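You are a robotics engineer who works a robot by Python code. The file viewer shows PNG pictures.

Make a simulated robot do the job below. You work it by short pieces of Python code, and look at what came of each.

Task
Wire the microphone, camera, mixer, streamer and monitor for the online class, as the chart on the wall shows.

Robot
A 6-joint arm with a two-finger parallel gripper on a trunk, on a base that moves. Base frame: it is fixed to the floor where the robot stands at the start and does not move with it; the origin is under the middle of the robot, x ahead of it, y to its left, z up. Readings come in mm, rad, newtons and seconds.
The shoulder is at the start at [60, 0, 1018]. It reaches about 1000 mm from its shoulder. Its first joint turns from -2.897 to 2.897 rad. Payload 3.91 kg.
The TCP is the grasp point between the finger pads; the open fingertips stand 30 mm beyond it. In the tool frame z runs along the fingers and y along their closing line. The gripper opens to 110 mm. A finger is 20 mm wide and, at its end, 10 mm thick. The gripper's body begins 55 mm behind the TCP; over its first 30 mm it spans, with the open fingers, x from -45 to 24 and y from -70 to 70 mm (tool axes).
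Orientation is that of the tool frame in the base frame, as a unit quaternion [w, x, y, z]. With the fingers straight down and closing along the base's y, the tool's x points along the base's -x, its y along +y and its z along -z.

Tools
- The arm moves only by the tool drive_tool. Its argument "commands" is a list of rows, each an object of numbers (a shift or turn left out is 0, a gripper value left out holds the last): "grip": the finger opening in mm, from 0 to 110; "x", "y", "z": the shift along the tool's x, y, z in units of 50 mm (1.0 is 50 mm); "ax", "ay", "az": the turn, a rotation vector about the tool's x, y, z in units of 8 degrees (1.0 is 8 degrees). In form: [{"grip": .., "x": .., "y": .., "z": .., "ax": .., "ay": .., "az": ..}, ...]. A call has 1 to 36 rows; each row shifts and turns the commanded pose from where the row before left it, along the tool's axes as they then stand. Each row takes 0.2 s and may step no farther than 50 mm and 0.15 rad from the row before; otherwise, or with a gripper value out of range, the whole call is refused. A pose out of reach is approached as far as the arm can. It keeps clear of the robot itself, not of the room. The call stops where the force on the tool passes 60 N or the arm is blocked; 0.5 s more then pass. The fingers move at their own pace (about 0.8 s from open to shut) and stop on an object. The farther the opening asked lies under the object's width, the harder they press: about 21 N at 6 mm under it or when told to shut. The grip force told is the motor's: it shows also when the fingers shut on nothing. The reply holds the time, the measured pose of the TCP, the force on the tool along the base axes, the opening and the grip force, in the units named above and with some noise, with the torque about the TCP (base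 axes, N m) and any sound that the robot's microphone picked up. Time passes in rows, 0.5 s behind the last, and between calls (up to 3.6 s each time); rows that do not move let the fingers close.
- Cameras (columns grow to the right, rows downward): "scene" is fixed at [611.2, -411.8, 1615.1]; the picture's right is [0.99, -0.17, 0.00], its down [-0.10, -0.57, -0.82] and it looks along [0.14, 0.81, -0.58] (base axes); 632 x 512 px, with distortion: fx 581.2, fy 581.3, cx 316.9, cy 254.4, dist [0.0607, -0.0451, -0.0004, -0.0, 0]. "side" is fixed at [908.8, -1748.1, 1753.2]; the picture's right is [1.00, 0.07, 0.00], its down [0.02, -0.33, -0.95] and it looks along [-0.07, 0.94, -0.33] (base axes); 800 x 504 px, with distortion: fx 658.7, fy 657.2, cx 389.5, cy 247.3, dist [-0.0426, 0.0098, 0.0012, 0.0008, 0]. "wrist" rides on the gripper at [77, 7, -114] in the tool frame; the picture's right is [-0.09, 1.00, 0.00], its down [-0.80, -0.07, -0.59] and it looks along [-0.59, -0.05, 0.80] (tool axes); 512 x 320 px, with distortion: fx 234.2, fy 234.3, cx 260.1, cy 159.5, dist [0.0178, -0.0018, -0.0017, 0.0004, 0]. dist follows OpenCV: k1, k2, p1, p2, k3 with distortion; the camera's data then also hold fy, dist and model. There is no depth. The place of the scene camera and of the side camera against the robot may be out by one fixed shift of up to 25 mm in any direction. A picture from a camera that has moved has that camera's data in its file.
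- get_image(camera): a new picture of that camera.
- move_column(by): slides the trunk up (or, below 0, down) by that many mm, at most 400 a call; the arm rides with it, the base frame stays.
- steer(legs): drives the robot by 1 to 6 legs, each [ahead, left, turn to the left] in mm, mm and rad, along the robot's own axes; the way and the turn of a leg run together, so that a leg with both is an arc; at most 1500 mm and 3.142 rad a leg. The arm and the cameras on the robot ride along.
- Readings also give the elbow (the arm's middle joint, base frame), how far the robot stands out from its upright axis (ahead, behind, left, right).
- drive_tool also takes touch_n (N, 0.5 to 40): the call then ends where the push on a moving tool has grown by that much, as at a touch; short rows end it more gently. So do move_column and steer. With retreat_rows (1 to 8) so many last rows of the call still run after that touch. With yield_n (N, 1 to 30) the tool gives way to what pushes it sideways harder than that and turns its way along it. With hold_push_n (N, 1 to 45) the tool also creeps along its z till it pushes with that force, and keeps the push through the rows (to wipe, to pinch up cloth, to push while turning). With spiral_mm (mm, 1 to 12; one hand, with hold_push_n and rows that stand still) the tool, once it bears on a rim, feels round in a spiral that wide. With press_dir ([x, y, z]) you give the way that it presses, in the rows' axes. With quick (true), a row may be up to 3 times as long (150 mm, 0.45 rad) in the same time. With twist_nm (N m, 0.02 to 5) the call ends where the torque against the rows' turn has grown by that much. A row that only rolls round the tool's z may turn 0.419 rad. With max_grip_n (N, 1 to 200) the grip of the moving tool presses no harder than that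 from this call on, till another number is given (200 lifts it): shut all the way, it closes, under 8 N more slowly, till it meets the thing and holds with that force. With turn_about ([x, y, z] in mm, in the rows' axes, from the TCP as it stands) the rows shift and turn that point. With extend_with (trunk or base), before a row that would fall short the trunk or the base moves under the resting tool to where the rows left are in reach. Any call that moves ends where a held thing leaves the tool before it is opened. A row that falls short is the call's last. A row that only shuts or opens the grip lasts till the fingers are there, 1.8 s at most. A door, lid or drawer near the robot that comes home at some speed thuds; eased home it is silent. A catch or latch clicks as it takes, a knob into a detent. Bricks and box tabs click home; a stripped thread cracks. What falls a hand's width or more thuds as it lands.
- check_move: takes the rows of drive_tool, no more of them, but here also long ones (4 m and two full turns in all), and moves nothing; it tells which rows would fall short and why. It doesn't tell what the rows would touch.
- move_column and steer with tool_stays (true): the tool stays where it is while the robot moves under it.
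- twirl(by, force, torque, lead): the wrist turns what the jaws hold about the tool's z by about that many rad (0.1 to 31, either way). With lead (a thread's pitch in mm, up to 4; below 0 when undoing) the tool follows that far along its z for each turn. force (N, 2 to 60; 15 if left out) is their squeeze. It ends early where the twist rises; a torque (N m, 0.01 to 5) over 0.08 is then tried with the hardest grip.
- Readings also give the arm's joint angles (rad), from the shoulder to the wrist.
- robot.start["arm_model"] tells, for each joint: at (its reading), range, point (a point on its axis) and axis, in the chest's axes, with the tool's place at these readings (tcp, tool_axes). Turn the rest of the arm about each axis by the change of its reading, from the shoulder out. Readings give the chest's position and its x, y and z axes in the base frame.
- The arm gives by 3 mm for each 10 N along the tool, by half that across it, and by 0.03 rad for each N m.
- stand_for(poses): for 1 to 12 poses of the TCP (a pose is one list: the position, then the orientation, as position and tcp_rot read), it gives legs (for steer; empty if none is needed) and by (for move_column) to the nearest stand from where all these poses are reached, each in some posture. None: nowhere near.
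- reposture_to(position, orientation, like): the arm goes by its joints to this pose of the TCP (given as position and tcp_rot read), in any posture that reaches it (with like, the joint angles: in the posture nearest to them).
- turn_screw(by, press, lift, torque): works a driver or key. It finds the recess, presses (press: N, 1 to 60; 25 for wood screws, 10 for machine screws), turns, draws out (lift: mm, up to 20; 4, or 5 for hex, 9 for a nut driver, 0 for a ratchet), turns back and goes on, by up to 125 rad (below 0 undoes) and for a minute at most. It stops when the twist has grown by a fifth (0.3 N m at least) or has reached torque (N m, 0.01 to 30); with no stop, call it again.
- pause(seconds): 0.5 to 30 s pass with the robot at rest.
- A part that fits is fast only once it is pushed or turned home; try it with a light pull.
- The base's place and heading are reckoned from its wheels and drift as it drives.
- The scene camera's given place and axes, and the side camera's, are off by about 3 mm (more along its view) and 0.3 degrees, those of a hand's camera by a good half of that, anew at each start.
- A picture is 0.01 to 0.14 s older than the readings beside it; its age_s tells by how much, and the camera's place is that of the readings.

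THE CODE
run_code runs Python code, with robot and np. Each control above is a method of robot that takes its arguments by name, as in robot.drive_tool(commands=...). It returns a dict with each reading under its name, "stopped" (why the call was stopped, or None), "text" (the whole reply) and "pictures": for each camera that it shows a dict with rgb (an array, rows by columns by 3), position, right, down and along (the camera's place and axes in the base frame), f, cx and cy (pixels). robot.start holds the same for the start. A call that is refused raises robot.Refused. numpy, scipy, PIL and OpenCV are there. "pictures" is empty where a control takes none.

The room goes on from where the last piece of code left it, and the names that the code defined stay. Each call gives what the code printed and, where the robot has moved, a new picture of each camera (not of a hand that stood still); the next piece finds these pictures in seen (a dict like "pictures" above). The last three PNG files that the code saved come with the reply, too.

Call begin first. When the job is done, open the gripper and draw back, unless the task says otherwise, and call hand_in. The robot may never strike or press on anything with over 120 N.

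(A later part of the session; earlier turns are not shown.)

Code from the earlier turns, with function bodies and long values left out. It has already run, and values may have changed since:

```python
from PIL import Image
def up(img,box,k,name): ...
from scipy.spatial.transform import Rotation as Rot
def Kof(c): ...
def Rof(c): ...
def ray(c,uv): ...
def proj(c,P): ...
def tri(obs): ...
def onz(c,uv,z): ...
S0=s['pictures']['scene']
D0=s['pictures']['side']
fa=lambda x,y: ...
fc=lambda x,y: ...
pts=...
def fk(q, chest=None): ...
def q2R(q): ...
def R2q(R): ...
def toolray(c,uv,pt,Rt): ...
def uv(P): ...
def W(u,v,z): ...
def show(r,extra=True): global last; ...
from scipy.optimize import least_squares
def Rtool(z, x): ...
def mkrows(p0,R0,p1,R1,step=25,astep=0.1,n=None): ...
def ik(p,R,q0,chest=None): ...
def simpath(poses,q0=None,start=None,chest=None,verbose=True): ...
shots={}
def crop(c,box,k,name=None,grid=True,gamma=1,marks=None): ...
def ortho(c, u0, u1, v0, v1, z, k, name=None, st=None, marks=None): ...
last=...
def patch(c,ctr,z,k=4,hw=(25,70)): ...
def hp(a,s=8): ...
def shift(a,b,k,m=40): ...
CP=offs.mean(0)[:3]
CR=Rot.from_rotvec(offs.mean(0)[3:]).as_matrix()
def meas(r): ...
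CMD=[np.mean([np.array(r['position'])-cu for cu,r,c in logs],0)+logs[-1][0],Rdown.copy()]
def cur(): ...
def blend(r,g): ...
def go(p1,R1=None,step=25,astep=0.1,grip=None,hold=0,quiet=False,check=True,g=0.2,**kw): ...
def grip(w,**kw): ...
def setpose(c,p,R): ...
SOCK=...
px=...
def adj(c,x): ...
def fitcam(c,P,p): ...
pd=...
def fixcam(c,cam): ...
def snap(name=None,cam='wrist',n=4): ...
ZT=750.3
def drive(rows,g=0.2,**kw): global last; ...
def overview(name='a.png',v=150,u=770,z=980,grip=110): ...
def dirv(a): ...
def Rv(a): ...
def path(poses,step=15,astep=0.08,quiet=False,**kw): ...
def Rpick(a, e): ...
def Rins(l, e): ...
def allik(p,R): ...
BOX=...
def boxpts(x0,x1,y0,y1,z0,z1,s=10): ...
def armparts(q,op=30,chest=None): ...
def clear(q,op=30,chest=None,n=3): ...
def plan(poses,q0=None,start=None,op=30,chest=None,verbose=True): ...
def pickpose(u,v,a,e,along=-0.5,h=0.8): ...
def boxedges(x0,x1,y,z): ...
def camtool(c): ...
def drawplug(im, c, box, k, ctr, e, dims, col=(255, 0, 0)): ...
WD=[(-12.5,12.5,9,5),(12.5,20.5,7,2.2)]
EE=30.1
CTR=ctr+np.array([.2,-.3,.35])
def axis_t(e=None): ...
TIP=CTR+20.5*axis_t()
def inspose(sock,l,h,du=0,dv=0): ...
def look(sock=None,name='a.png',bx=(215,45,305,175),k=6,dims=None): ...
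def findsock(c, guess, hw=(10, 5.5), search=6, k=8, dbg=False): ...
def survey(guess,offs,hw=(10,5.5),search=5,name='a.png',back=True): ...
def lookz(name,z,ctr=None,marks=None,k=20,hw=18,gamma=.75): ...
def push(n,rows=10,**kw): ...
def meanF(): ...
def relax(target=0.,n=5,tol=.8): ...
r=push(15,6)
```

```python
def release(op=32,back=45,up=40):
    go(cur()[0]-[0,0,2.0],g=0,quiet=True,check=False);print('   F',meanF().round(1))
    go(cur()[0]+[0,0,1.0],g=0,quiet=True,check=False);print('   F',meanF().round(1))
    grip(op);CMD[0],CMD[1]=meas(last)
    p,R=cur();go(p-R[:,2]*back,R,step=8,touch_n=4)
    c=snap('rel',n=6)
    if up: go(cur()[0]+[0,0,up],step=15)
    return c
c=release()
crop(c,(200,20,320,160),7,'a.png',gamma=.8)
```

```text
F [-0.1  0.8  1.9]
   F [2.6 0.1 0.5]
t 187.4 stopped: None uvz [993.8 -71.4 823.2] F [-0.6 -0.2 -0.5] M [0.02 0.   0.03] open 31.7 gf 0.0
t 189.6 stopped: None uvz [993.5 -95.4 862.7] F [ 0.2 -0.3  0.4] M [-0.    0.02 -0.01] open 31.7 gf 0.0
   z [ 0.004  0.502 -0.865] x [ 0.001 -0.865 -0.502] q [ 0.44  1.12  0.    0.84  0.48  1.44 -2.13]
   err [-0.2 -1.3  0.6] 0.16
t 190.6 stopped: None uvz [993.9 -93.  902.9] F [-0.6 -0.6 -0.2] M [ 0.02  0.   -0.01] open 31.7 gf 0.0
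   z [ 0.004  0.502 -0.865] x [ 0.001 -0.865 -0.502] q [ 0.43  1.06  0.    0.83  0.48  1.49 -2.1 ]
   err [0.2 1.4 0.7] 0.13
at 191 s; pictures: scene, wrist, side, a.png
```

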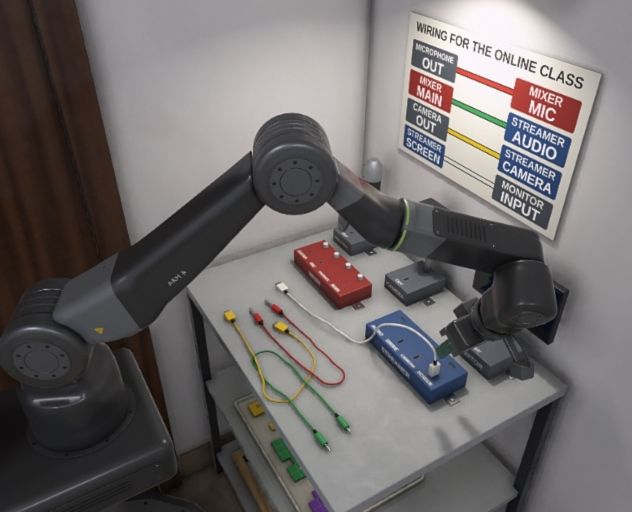

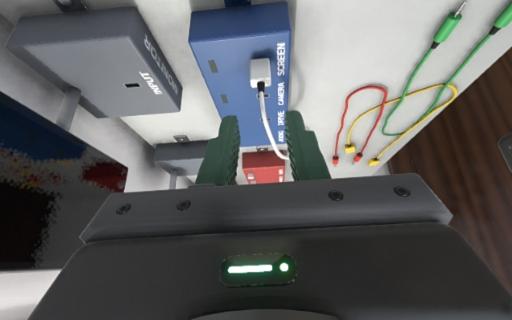

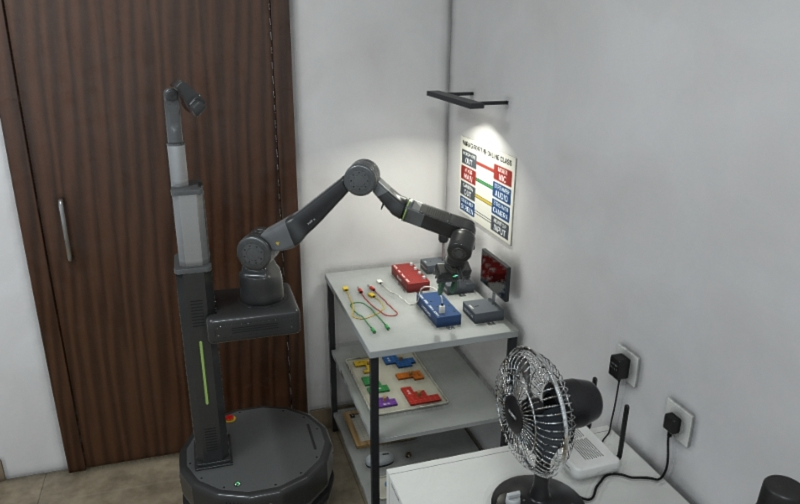

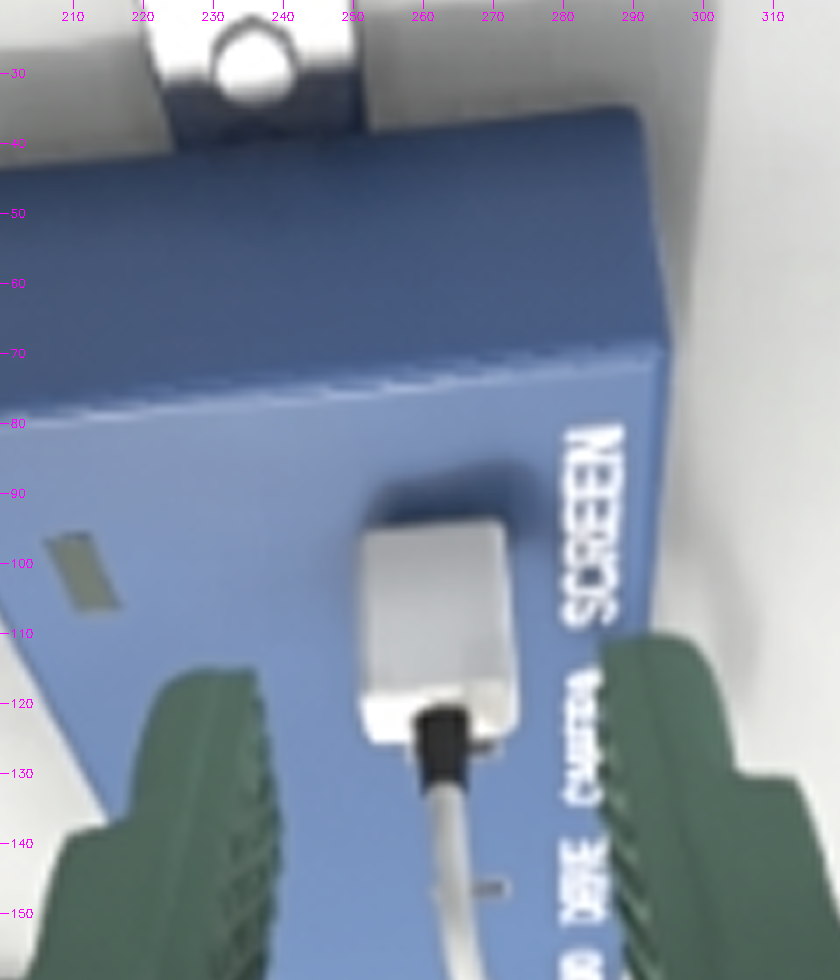

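```python
CP0=CP.copy()
d=CR@np.array([0,(120-159.5)/234.3,1.]);d/=np.linalg.norm(d);DC=-4.5*d
_CPrep=CP0.copy();CP=CP0+DC
def meas(r):
    p=np.array(r['position'],float);R=q2R(r['tcp_rot'])
    if r.get('pictures') and 'wrist' in r['pictures']:
        c=r['pictures']['wrist'];R2=Rof(c).T@CR.T
        R=R@Rot.from_rotvec(Rot.from_matrix(R.T@R2).as_rotvec()/2).as_matrix()
        p=(p+np.array(c['position'])-R@_CPrep)/2
    return p,R
ZD=791.0
def corr(c):
    c=dict(c);c['position']=np.array(c['position'])+(Rof(c).T@CR.T)@DC;return c
NS={}
for k,sh in {'SCREEN':['s2','s3','s4'],'CAMERA':['s2','s4','s5'],'AUDIO':['s4','s5'],'MAIN':['s5','s7'],'MIC':['s7'],'INPUT':['s3'],'COUT':['s6'],'MOUT':['s8'],'DRIVE':['s4'],'PHONES':['s7'],'GUITAR':['s7']}.items():
    NS[k]=np.mean([uv(onz(corr(shots[a]),proj(shots[a],W(*SOCK[k]))[0],ZD)) for a in sh],0);print(k,NS[k].round(1))
xs=fitcam(S0,np.array([W(*NS[k]) for k in px]),np.array([fa(*px[k]) for k in px]))
xd=fitcam(D0,np.array([W(*NS[k]) for k in pd]),np.array([fc(*pd[k]) for k in pd]))
S1=adj(S0,xs);D1=adj(D0,xd)
for k in ['monTL','monB','g1']:
    a,b=pts[k];print(k,uv(tri([(S1,fa(*a)),(D1,fc(*b))])[0]).round(1))
for k in BOX:
    if k not in('table','wallback','wallleft'):
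        B=list(BOX[k]);B[0]-=3;B[5]+=4.5;BOX[k]=tuple(B)
path([(W(930,0,960),Rv(90)),(W(880,250,930),Rv(70)),(W(885,355,840),Rv(70))],step=30,astep=.13)
c=snap('w1a');ortho(c,830,950,300,420,ZT+10,7,'a.png')
```

```text
SCREEN [994.  -51.9 791. ]
CAMERA [993.8  -1.9 791. ]
AUDIO [993.2  97.8 791. ]
MAIN [992.8 257.6 791. ]
MIC [992.5 357.2 791. ]
INPUT [1128.2  -36.2  791. ]
COUT [1128.3  203.9  791. ]
MOUT [1126.8  426.8  791. ]
DRIVE [993.5  47.8 791. ]
PHONES [992.7 307.4 791. ]
GUITAR [992.3 406.9 791. ]
[ -2.952   9.255 -14.473] [-0.21   0.034  0.351] 0.42145416436517286
[ 17.954  20.903 -23.783] [-0.149 -0.147  0.46 ] 0.40068882452493426
monTL [1187.8   62.2  962. ]
monB [1192.1 -133.6  840.7]
g1 [754.1 -49.4 758.7]
t 195.5 stopped: None uvz [885.6 355.3 839.2] F [-0.4 -0.4  0.3] M [-0.04  0.03 -0.02] open 31.7 gf 0.1
   z [-0.006 -0.001 -1.   ] x [-0.342 -0.94   0.003] q [-0.56  0.87  0.    1.48  0.    0.8  -0.67]
at 196 s; pictures: scene, wrist, side, a.png
```

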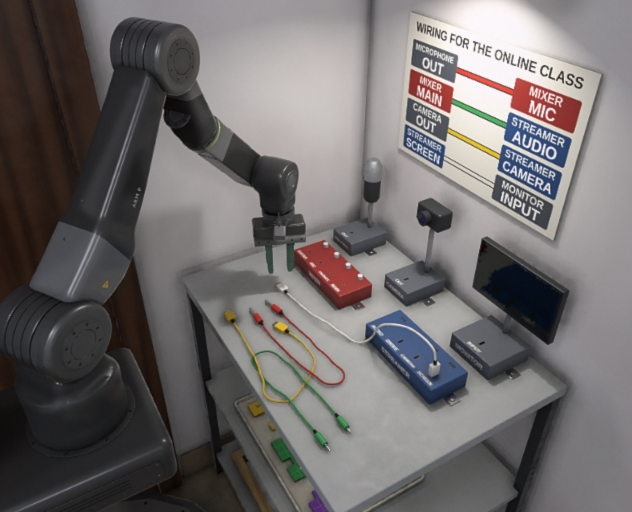

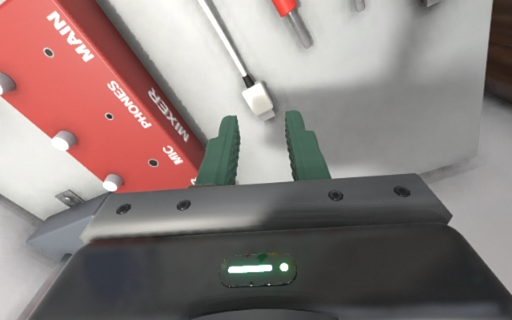

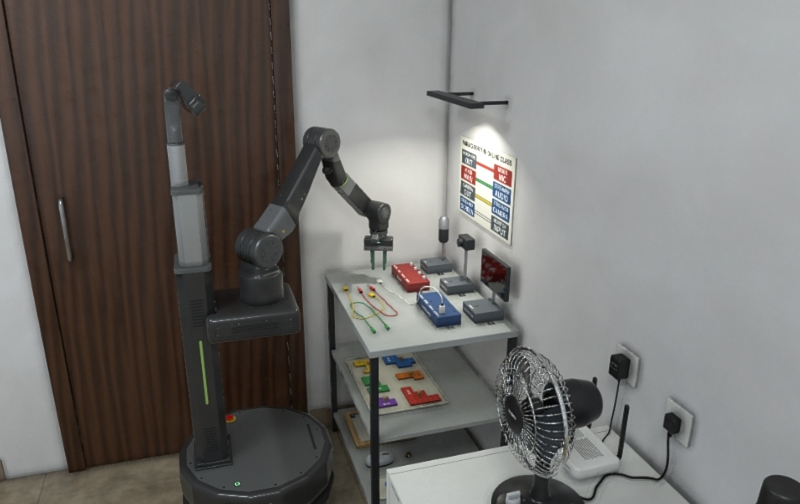

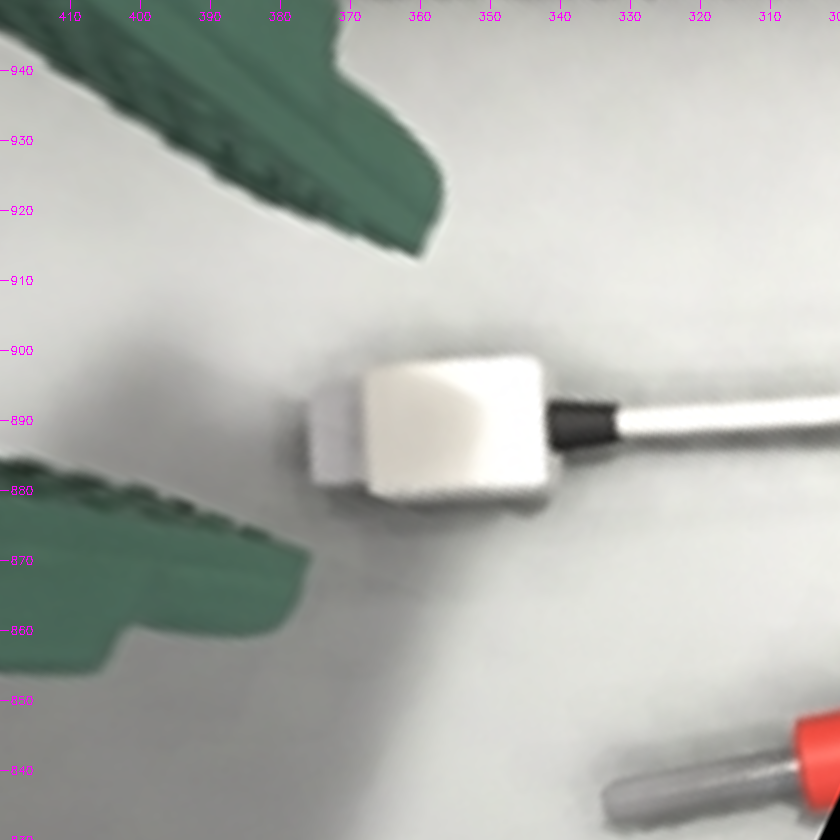

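```python
pp,Rp=pickpose(889.7,355.3,93,30)
ps=[(W(870,320,890),Rv(-10)),(W(870,320,890),Rv(-87)),(pp+[0,0,45],Rp),(pp,Rp),(pp+W(0,-20,90),Rp),(W(880,150,930),Rv(-90)),(W(900,-120,960),Rins(90,30)),(W(990,-260,930),Rins(90,30)),(W(1090,-200,900),Rins(90,30)),inspose(NS['INPUT'],90,60,du=-20),inspose(NS['INPUT'],90,15),inspose(NS['INPUT'],90,-9)]
print(plan(ps)[::2])
```

```text
q [-0.51  0.73  1.56  0.    0.85  0.68] jump 0.10 marg 1.10 err 0.0 min (57, 'wrist', 'wallleft') end [(88, 'wrist', 'wallleft'), (101, 'forearm', 'wallleft')]
  q [-0.51  0.73  1.56  0.    0.85  2.03] jump 0.10 marg 0.98 err 0.0 min (88, 'wrist', 'wallleft') end [(88, 'wrist', 'wallleft'), (96, 'camera', 'wallleft')]
  q [-0.08  1.06  1.41  1.24  1.16  0.76] jump 0.14 marg 0.85 err 0.0 min (33, 'hand', 'mixer') end [(33, 'hand', 'mixer'), (39, 'fingers', 'mixer')]
  q [-0.08  1.16  1.37  1.27  1.14  0.69] jump 0.05 marg 0.86 err 0.0 min (10, 'hand', 'mixer') end [(10, 'hand', 'mixer'), (15, 'fingers', 'table')]
  q [-0.05  0.96  1.43  1.19  1.2   0.82] jump 0.05 marg 0.80 err 0.0 min (17, 'hand', 'mixer') end [(72, 'fingers', 'mixer'), (73, 'hand', 'mixer')]
  q [-0.16  0.62  1.61  0.    0.91  1.73] jump 0.12 marg 0.86 err 0.0 min (78, 'fingers', 'mixer') end [(146, 'fingers', 'streamer'), (159, 'fingers', 'mixer')]
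  q [ 0.21  0.71  1.56 -0.69  0.88  1.81] jump 0.07 marg 1.04 err 0.0 min (148, 'fingers', 'streamer') end [(168, 'fingers', 'streamer'), (204, 'fingers', 'table')]
  q [ 0.39  1.01  1.05 -0.6   0.96  1.5 ] jump 0.09 marg 1.02 err 0.0 min (159, 'hand', 'screen') end [(159, 'hand', 'screen'), (170, 'camera', 'screen')]
  q [ 0.26  1.21  0.71 -0.56  1.14  1.53] jump 0.08 marg 0.68 err 0.0 min (45, 'hand', 'screen') end [(45, 'hand', 'screen'), (68, 'flange', 'screen')]
  q [-0.    1.17  0.83 -0.57  1.21  1.8 ] jump 0.04 marg 0.71 err 0.0 min (27, 'hand', 'screen') end [(27, 'hand', 'screen'), (40, 'camera', 'camhead')]
  q [-0.    1.28  0.73 -0.57  1.2   1.8 ] jump 0.06 marg 0.69 err 0.0 min (7, 'hand', 'screen') end [(7, 'hand', 'screen'), (13, 'wrist', 'camhead')]
  q [-0.    1.31  0.73 -0.57  1.17  1.82] jump 0.02 marg 0.69 err 0.0 min (7, 'hand', 'screen') end [(7, 'hand', 'screen'), (11, 'wrist', 'camhead')]
(np.True_, 7)
at 196 s; pictures: none, as the robot has not moved
```

```python
E0=26.5
pp,Rp=pickpose(889.7,355.3,93,E0,along=0.3)
path([(W(865,310,890),Rv(-10)),(W(865,310,890),Rv(-87))],step=30,astep=.14,quiet=True)
go(pp+[0,0,50],Rp,grip=32,quiet=True)
go(pp+[0,0,12],Rp,step=5,touch_n=4)
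c=snap('w1c');ortho(c,855,925,315,395,ZT+10,10,'a.png',marks=[(889.7,355.3)])
```

```text
t 205.5 stopped: None uvz [890.1 333.  785.1] F [0.3 0.8 0.3] M [-0.01 -0.02  0.02] open 31.7 gf 0.0
   z [-0.045  0.893 -0.447] x [-0.019  0.447  0.894] q [-0.06  1.16  0.    1.38  1.3   1.19  0.67]
   err [-0.8 -0.2 -0.3] 0.26
at 205 s; pictures: scene, wrist, side, a.png
```

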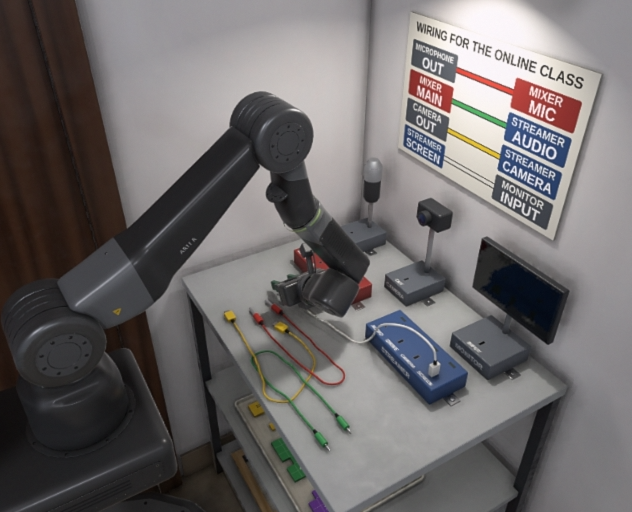

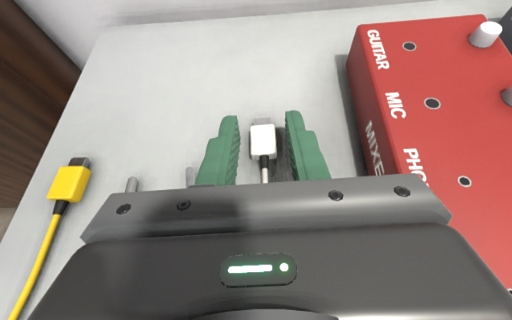

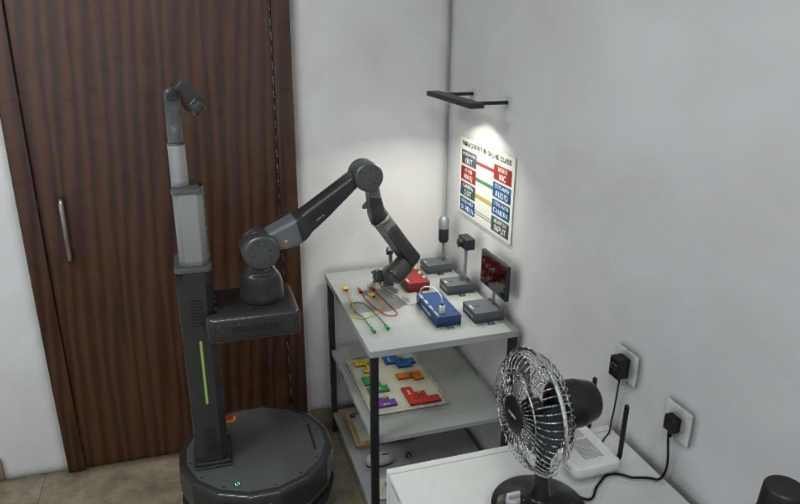

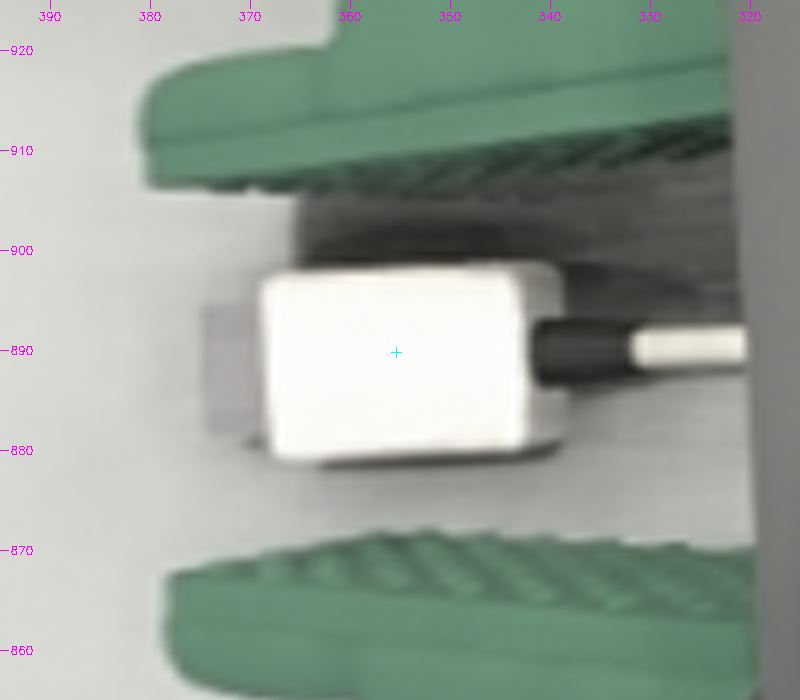

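```python
def touchgrip(u,v,a,e,along,hh=5.0,lift=0.8):
    global EE,CTR
    pp,Rp=pickpose(u,v,a,e,along)
    go(pp+[0,0,4],Rp,step=3,touch_n=3,quiet=True)
    r=go(pp-[0,0,3],Rp,step=1,touch_n=2.5,quiet=True)
    print('corner z',(cur()[0]+cur()[1]@[-10,0,30])[2])
    go(cur()[0]+[0,0,lift],g=0,quiet=True)
    grip(0)
    EE=float(np.degrees(np.arcsin(-meas(last)[1][2,2])))*.5+e*.5
    n=np.array([np.cos(np.radians(EE)),0,-np.sin(np.radians(EE))])
    CTR=np.array([-10,0,30.])-along*axis_t()+(hh-lift)*n
    c=snap('h1',n=6);print('EE',EE,'CTR',CTR);return c
def normal_t(): return np.array([np.cos(np.radians(EE)),0,-np.sin(np.radians(EE))])
def fitfeat(c,px_,along,nn):
    # slide CTR along the plug axis and y so that the point (along, 0, nn) of the plug shows at the pixel
    global CTR
    ct=camtool(c)
    f=lambda x:proj(ct,[CTR+(along+x[0])*axis_t()+[0,x[1],0]+nn*normal_t()])[0]-px_
    x=least_squares(f,[0,0]).x;CTR=CTR+x[0]*axis_t()+[0,x[1],0];print('shift',x,'CTR',CTR)
def inhand(cs,dims,name='a.png',bx=(232,88,292,168),k=9):
    Image.fromarray(np.hstack([crop(c,bx,k) for c in cs]+[drawplug(crop(cs[-1],bx,k),cs[-1],bx,k,CTR,EE,dims)])).save(name)
c1=touchgrip(889,355.3,92.5,E0,0.3)
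go(cur()[0]+W(-5,-10,35),step=8)
c2=snap('h2',n=6);inhand([c1,c2],WD)
```

```text
t 208.6 stopped: stopped in row 8: the force on the tool changed by as much as was asked; the commanded pose now lies on the row's line, as far along as the tool got uvz [888.9 334.2 772.6] F [ 1.  -0.5  0.5] M [-0.02 -0.    0.  ] open 31.7 gf 0.1
   z [-0.037  0.893 -0.449] x [-0.017  0.448  0.894] q [-0.06  1.18  0.    1.37  1.31  1.18  0.64]
   err [-1.   1.   2.2] 0.24
corner z 750.2001795316182
t 209.8 stopped: None uvz [889.7 333.8 773.9] F [-0.6 -0.5 -0.3] M [0.   0.01 0.01] open 17.8 gf 20.8
EE 26.574348689579224 CTR [-6.378  0.    27.853]
t 211.3 stopped: None uvz [884.6 323.2 808.4] F [ 0.5 -0.5  0.4] M [-0.02 -0.07 -0.03] open 17.8 gf 20.5
   z [-0.038  0.892 -0.45 ] x [-0.015  0.45   0.893] q [-0.05  1.09  0.    1.42  1.29  1.2   0.68]
   err [-0.2 -0.2  0.1] 0.33
at 211 s; pictures: scene, wrist, side, a.png
```

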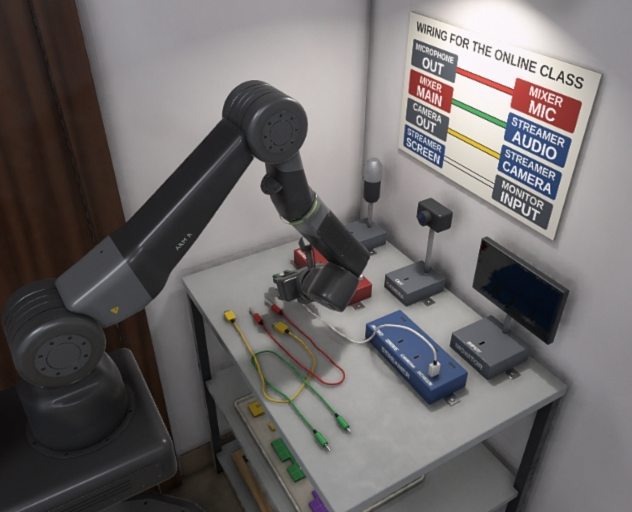

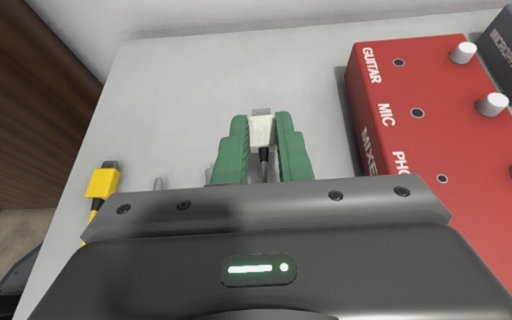

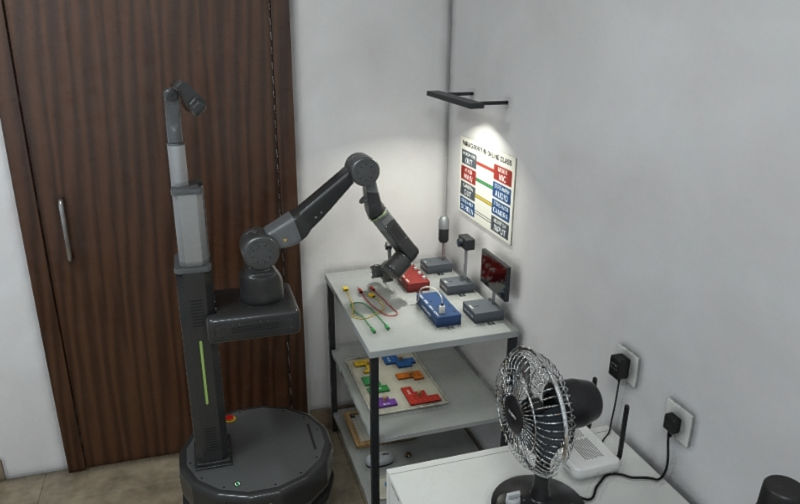

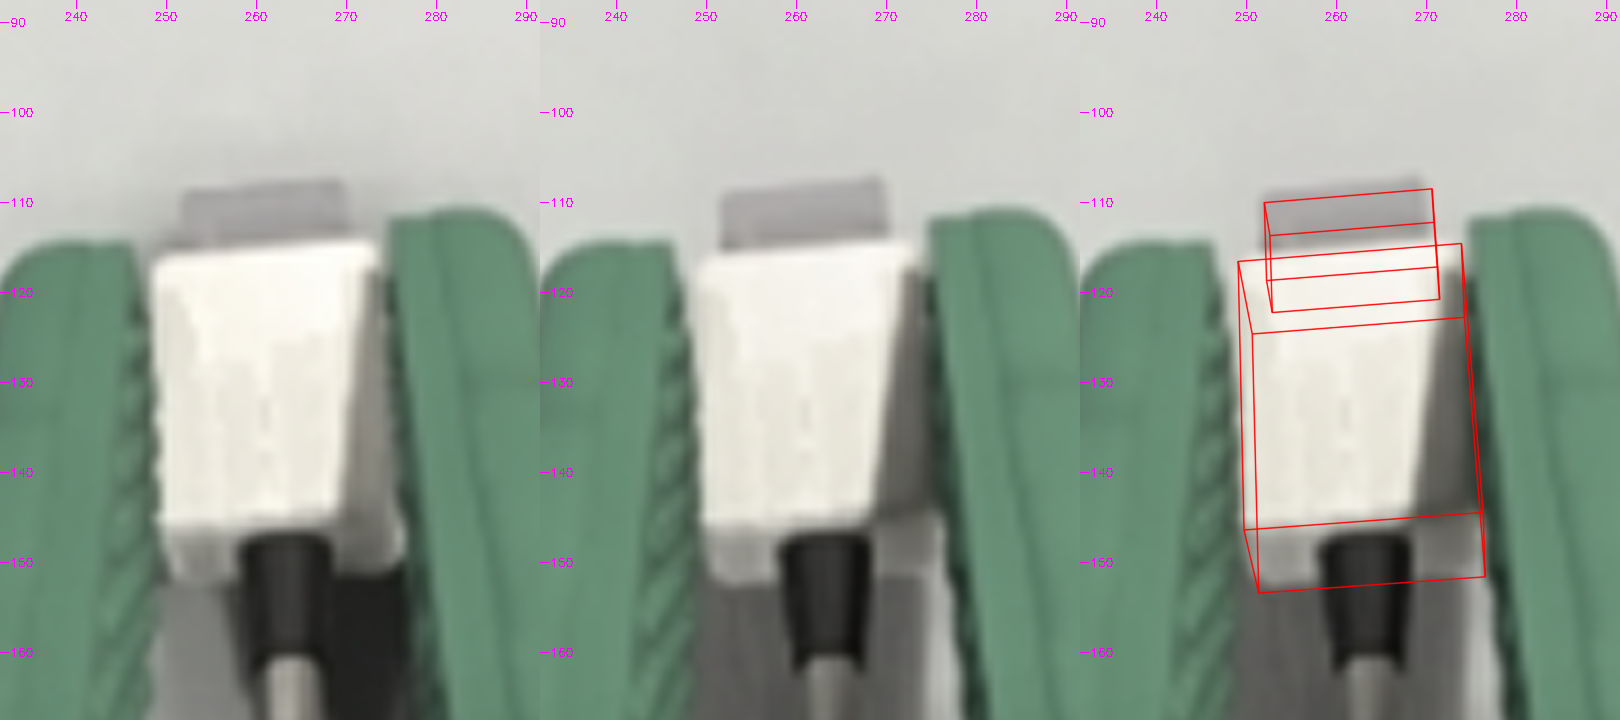

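```python
WD=[(-12.5,12.5,9,5),(12.5,21.2,6.7,2.2)]
fitfeat(c2,(260.7,108.0),21.2,2.2);TIP=CTR+21.2*axis_t();print(TIP)
ps=[(cur()[0]+W(-10,-30,60),cur()[1]),(W(840,170,930),Rv(-90)),(W(790,0,950),Rins(90,EE)),(W(830,-190,950),Rins(90,EE))]
print(plan(ps)[::2])
path(ps,step=15,astep=.08)
c=snap(cam='scene');crop(c,(250,200,600,512),3,'a.png')
```

```text
shift [ 0.527 -0.385] CTR [-6.142 -0.385 28.324]
[ 3.342 -0.385 47.284]
  q [0.01 0.96 1.48 1.22 1.26 0.74] jump 0.05 marg 0.75 err 0.0 min (42, 'hand', 'mixer') end [(80, 'hand', 'mixer'), (84, 'fingers', 'mixer')]
  q [-0.23  0.56  1.73  0.    0.85  1.8 ] jump 0.12 marg 0.81 err 0.0 min (90, 'fingers', 'mixer') end [(166, 'fingers', 'streamer'), (169, 'fingers', 'mixer')]
  q [-0.01  0.49  1.97 -0.67  0.8   2.09] jump 0.10 marg 0.68 err 0.0 min (169, 'fingers', 'streamer') end [(195, 'fingers', 'table'), (205, 'fingers', 'streamer')]
  q [ 0.41  0.66  1.67 -0.66  0.73  1.65] jump 0.06 marg 0.70 err 0.0 min (192, 'fingers', 'streamer') end [(195, 'fingers', 'table'), (207, 'fingers', 'streamer')]
(np.True_, 42)
t 221.5 stopped: None uvz [ 829.9 -188.4  949.4] F [ 0.6 -0.6 -0.9] M [0.01 0.01 0.02] open 17.8 gf 21.3
   z [ 0.003 -0.447 -0.895] x [-0.002  0.895 -0.447] q [ 0.4   0.65  0.    1.68 -0.66  0.73  1.65]
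at 222 s; pictures: scene, wrist, side, a.png
```

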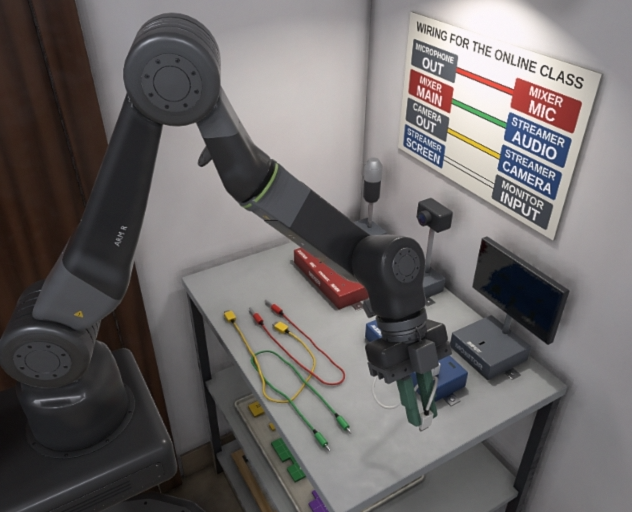

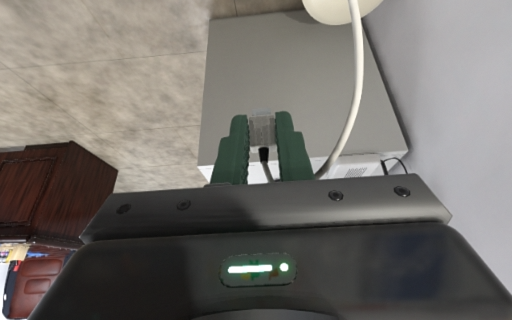

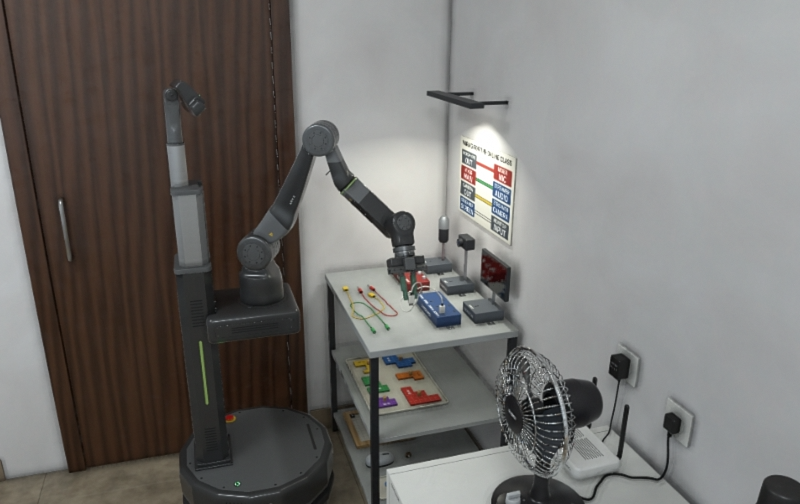

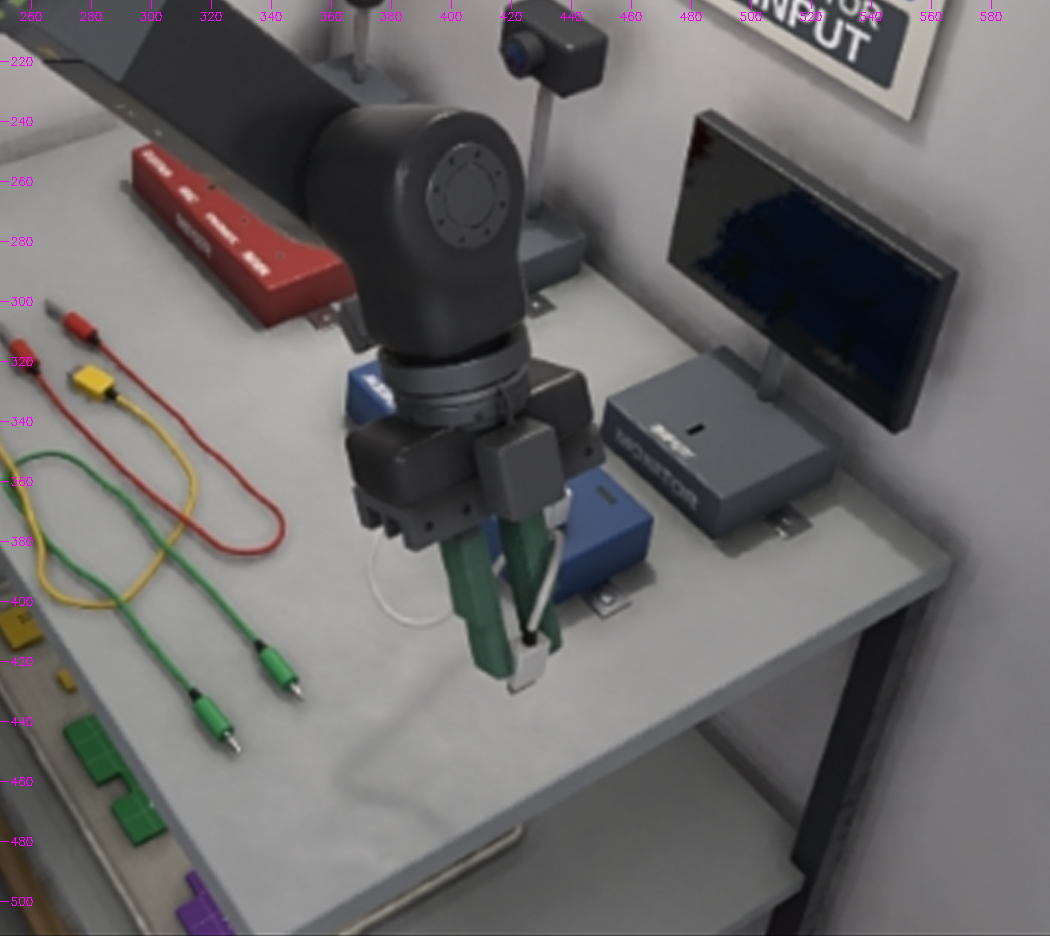

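```python
Ri=Rins(90,EE)
ps=[(W(930,-290,930),Ri),(W(1050,-290,900),Ri),(W(1085,-200,880),Ri)]
print(plan(ps)[::2])
path(ps,step=15,astep=.08)
c=snap(cam='scene');crop(c,(330,230,632,512),3.5,'a.png')
c=snap(cam='side');crop(c,(390,230,560,370),6,'b.png')
```

```text
q [ 0.48  0.93  1.18 -0.54  0.87  1.41] jump 0.09 marg 1.05 err 0.0 min (193, 'fingers', 'table') end [(196, 'camera', 'streamer'), (206, 'fingers', 'table')]
  q [ 0.4   1.21  0.68 -0.48  1.1   1.36] jump 0.12 marg 0.65 err 0.0 min (102, 'wrist', 'screen') end [(102, 'wrist', 'screen'), (110, 'camera', 'screen')]
  q [ 0.27  1.22  0.72 -0.5   1.12  1.51] jump 0.04 marg 0.67 err 0.0 min (50, 'hand', 'screen') end [(50, 'hand', 'screen'), (66, 'flange', 'screen')]
(np.True_, 50)
t 227.3 stopped: None uvz [1086.3 -200.6  878.5] F [-0.2 -0.2  0.7] M [-0.01 -0.02 -0.01] open 17.8 gf 20.4
   z [ 0.003 -0.447 -0.895] x [-0.002  0.895 -0.447] q [ 0.27  1.22  0.    0.74 -0.5   1.11  1.51]
at 228 s; pictures: scene, wrist, side, a.png, b.png
```

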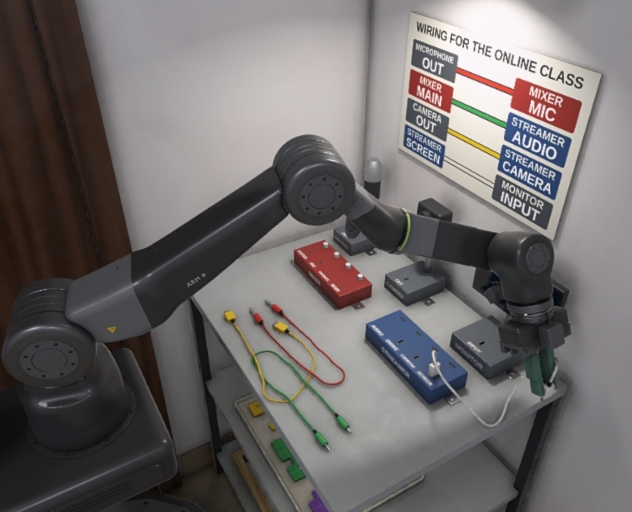

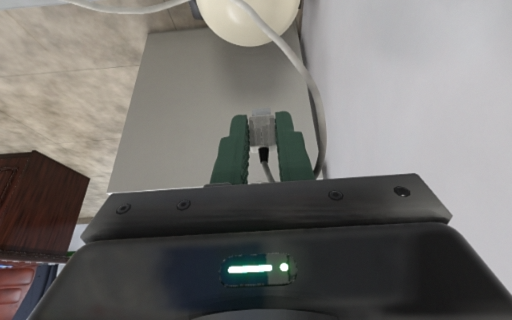

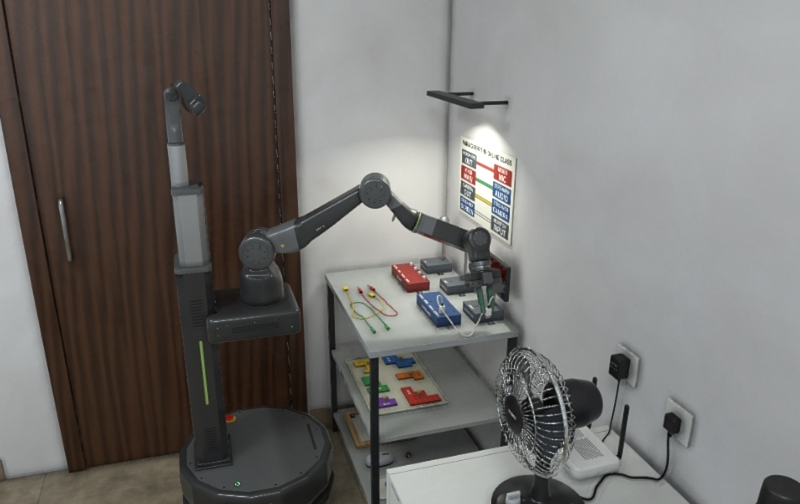

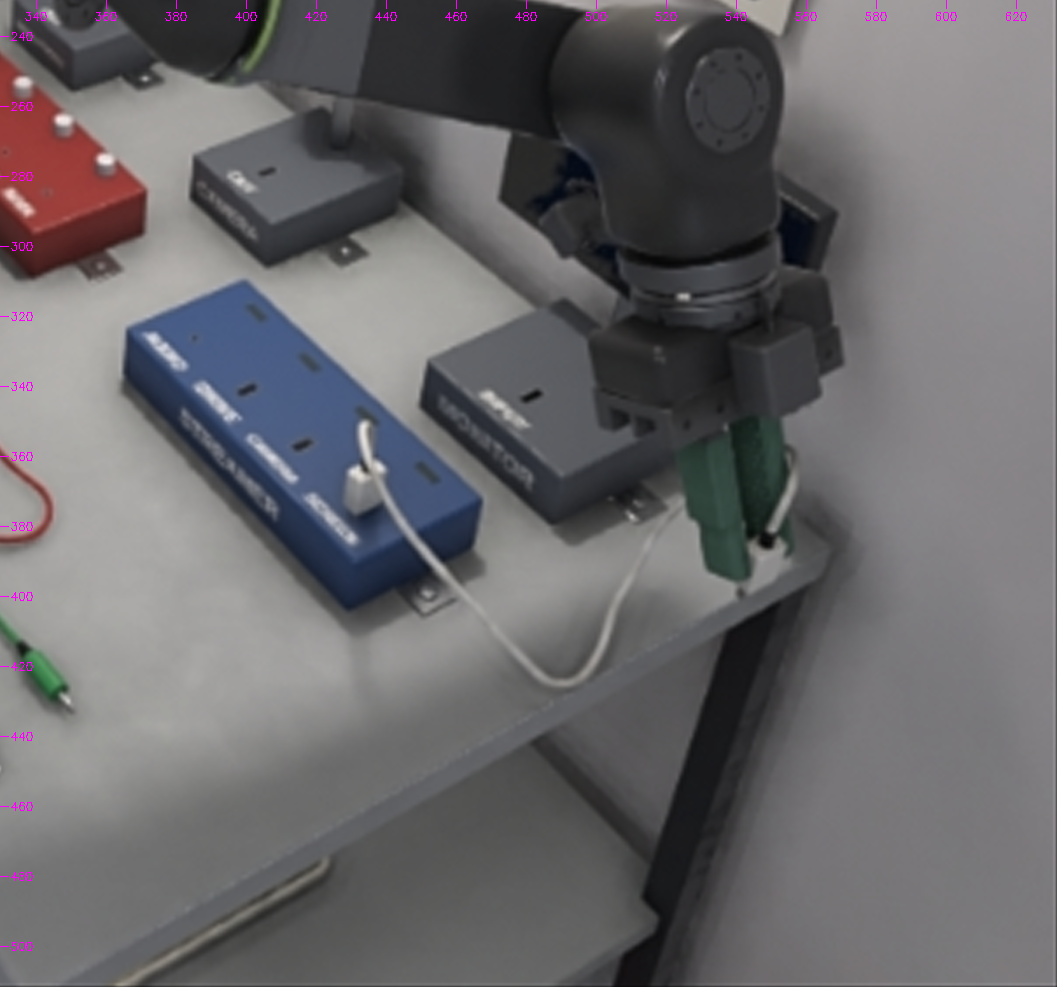

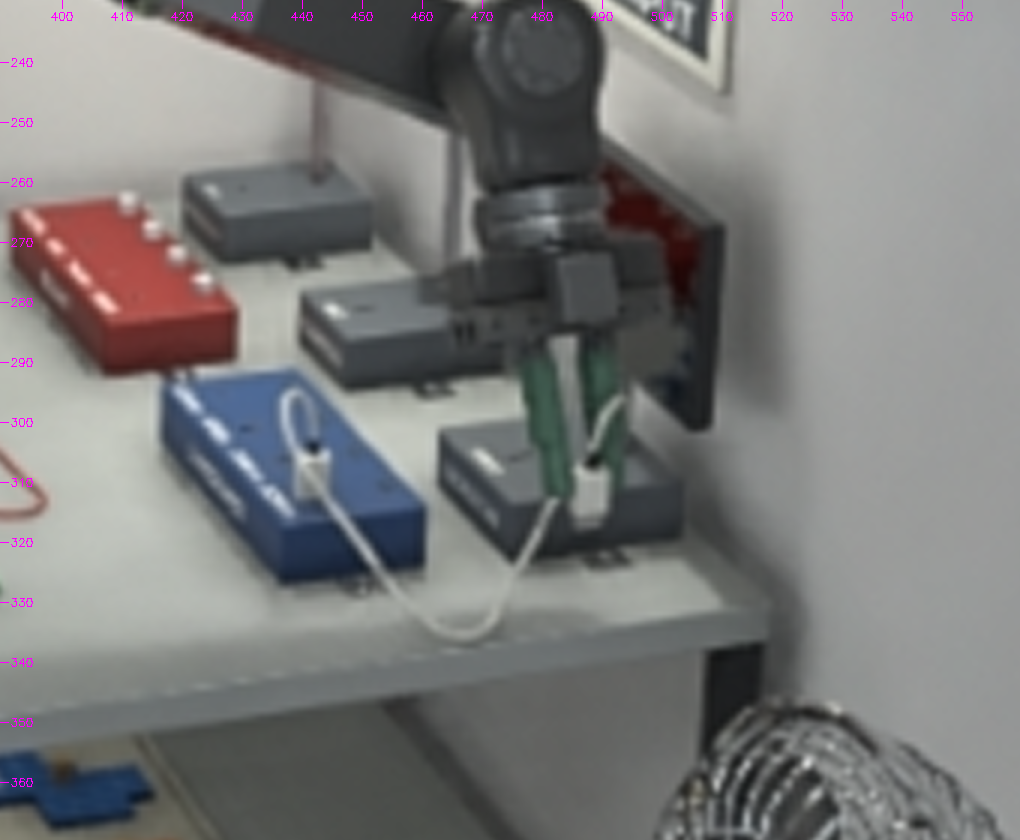

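```python
ps=[(W(1085,-150,940),Ri),(W(1085,20,930),Ri)]
print(plan(ps)[::2])
path(ps,step=15,astep=.08)
c=snap(cam='scene');crop(c,(330,200,632,482),3.5,'a.png')
c=snap(cam='side');crop(c,(390,220,560,360),6,'b.png')
```

```text
q [ 0.2   1.11  0.78 -0.49  1.2   1.54] jump 0.03 marg 0.71 err 0.0 min (50, 'hand', 'screen') end [(52, 'hand', 'screen'), (70, 'fingers', 'screen')]
  q [-0.05  1.05  0.93 -0.5   1.23  1.8 ] jump 0.04 marg 0.78 err 0.0 min (50, 'hand', 'screen') end [(50, 'hand', 'screen'), (54, 'camera', 'camhead')]
(np.True_, 50)
t 236.4 stopped: None uvz [1085.8   20.3  931.5] F [ 0.2 -0.2 -0.4] M [-0.06 -0.01  0.  ] open 17.8 gf 21.1
   z [ 0.003 -0.447 -0.895] x [-0.002  0.895 -0.447] q [-0.05  1.05  0.    0.93 -0.5   1.22  1.8 ]
at 237 s; pictures: scene, wrist, side, a.png, b.png
```

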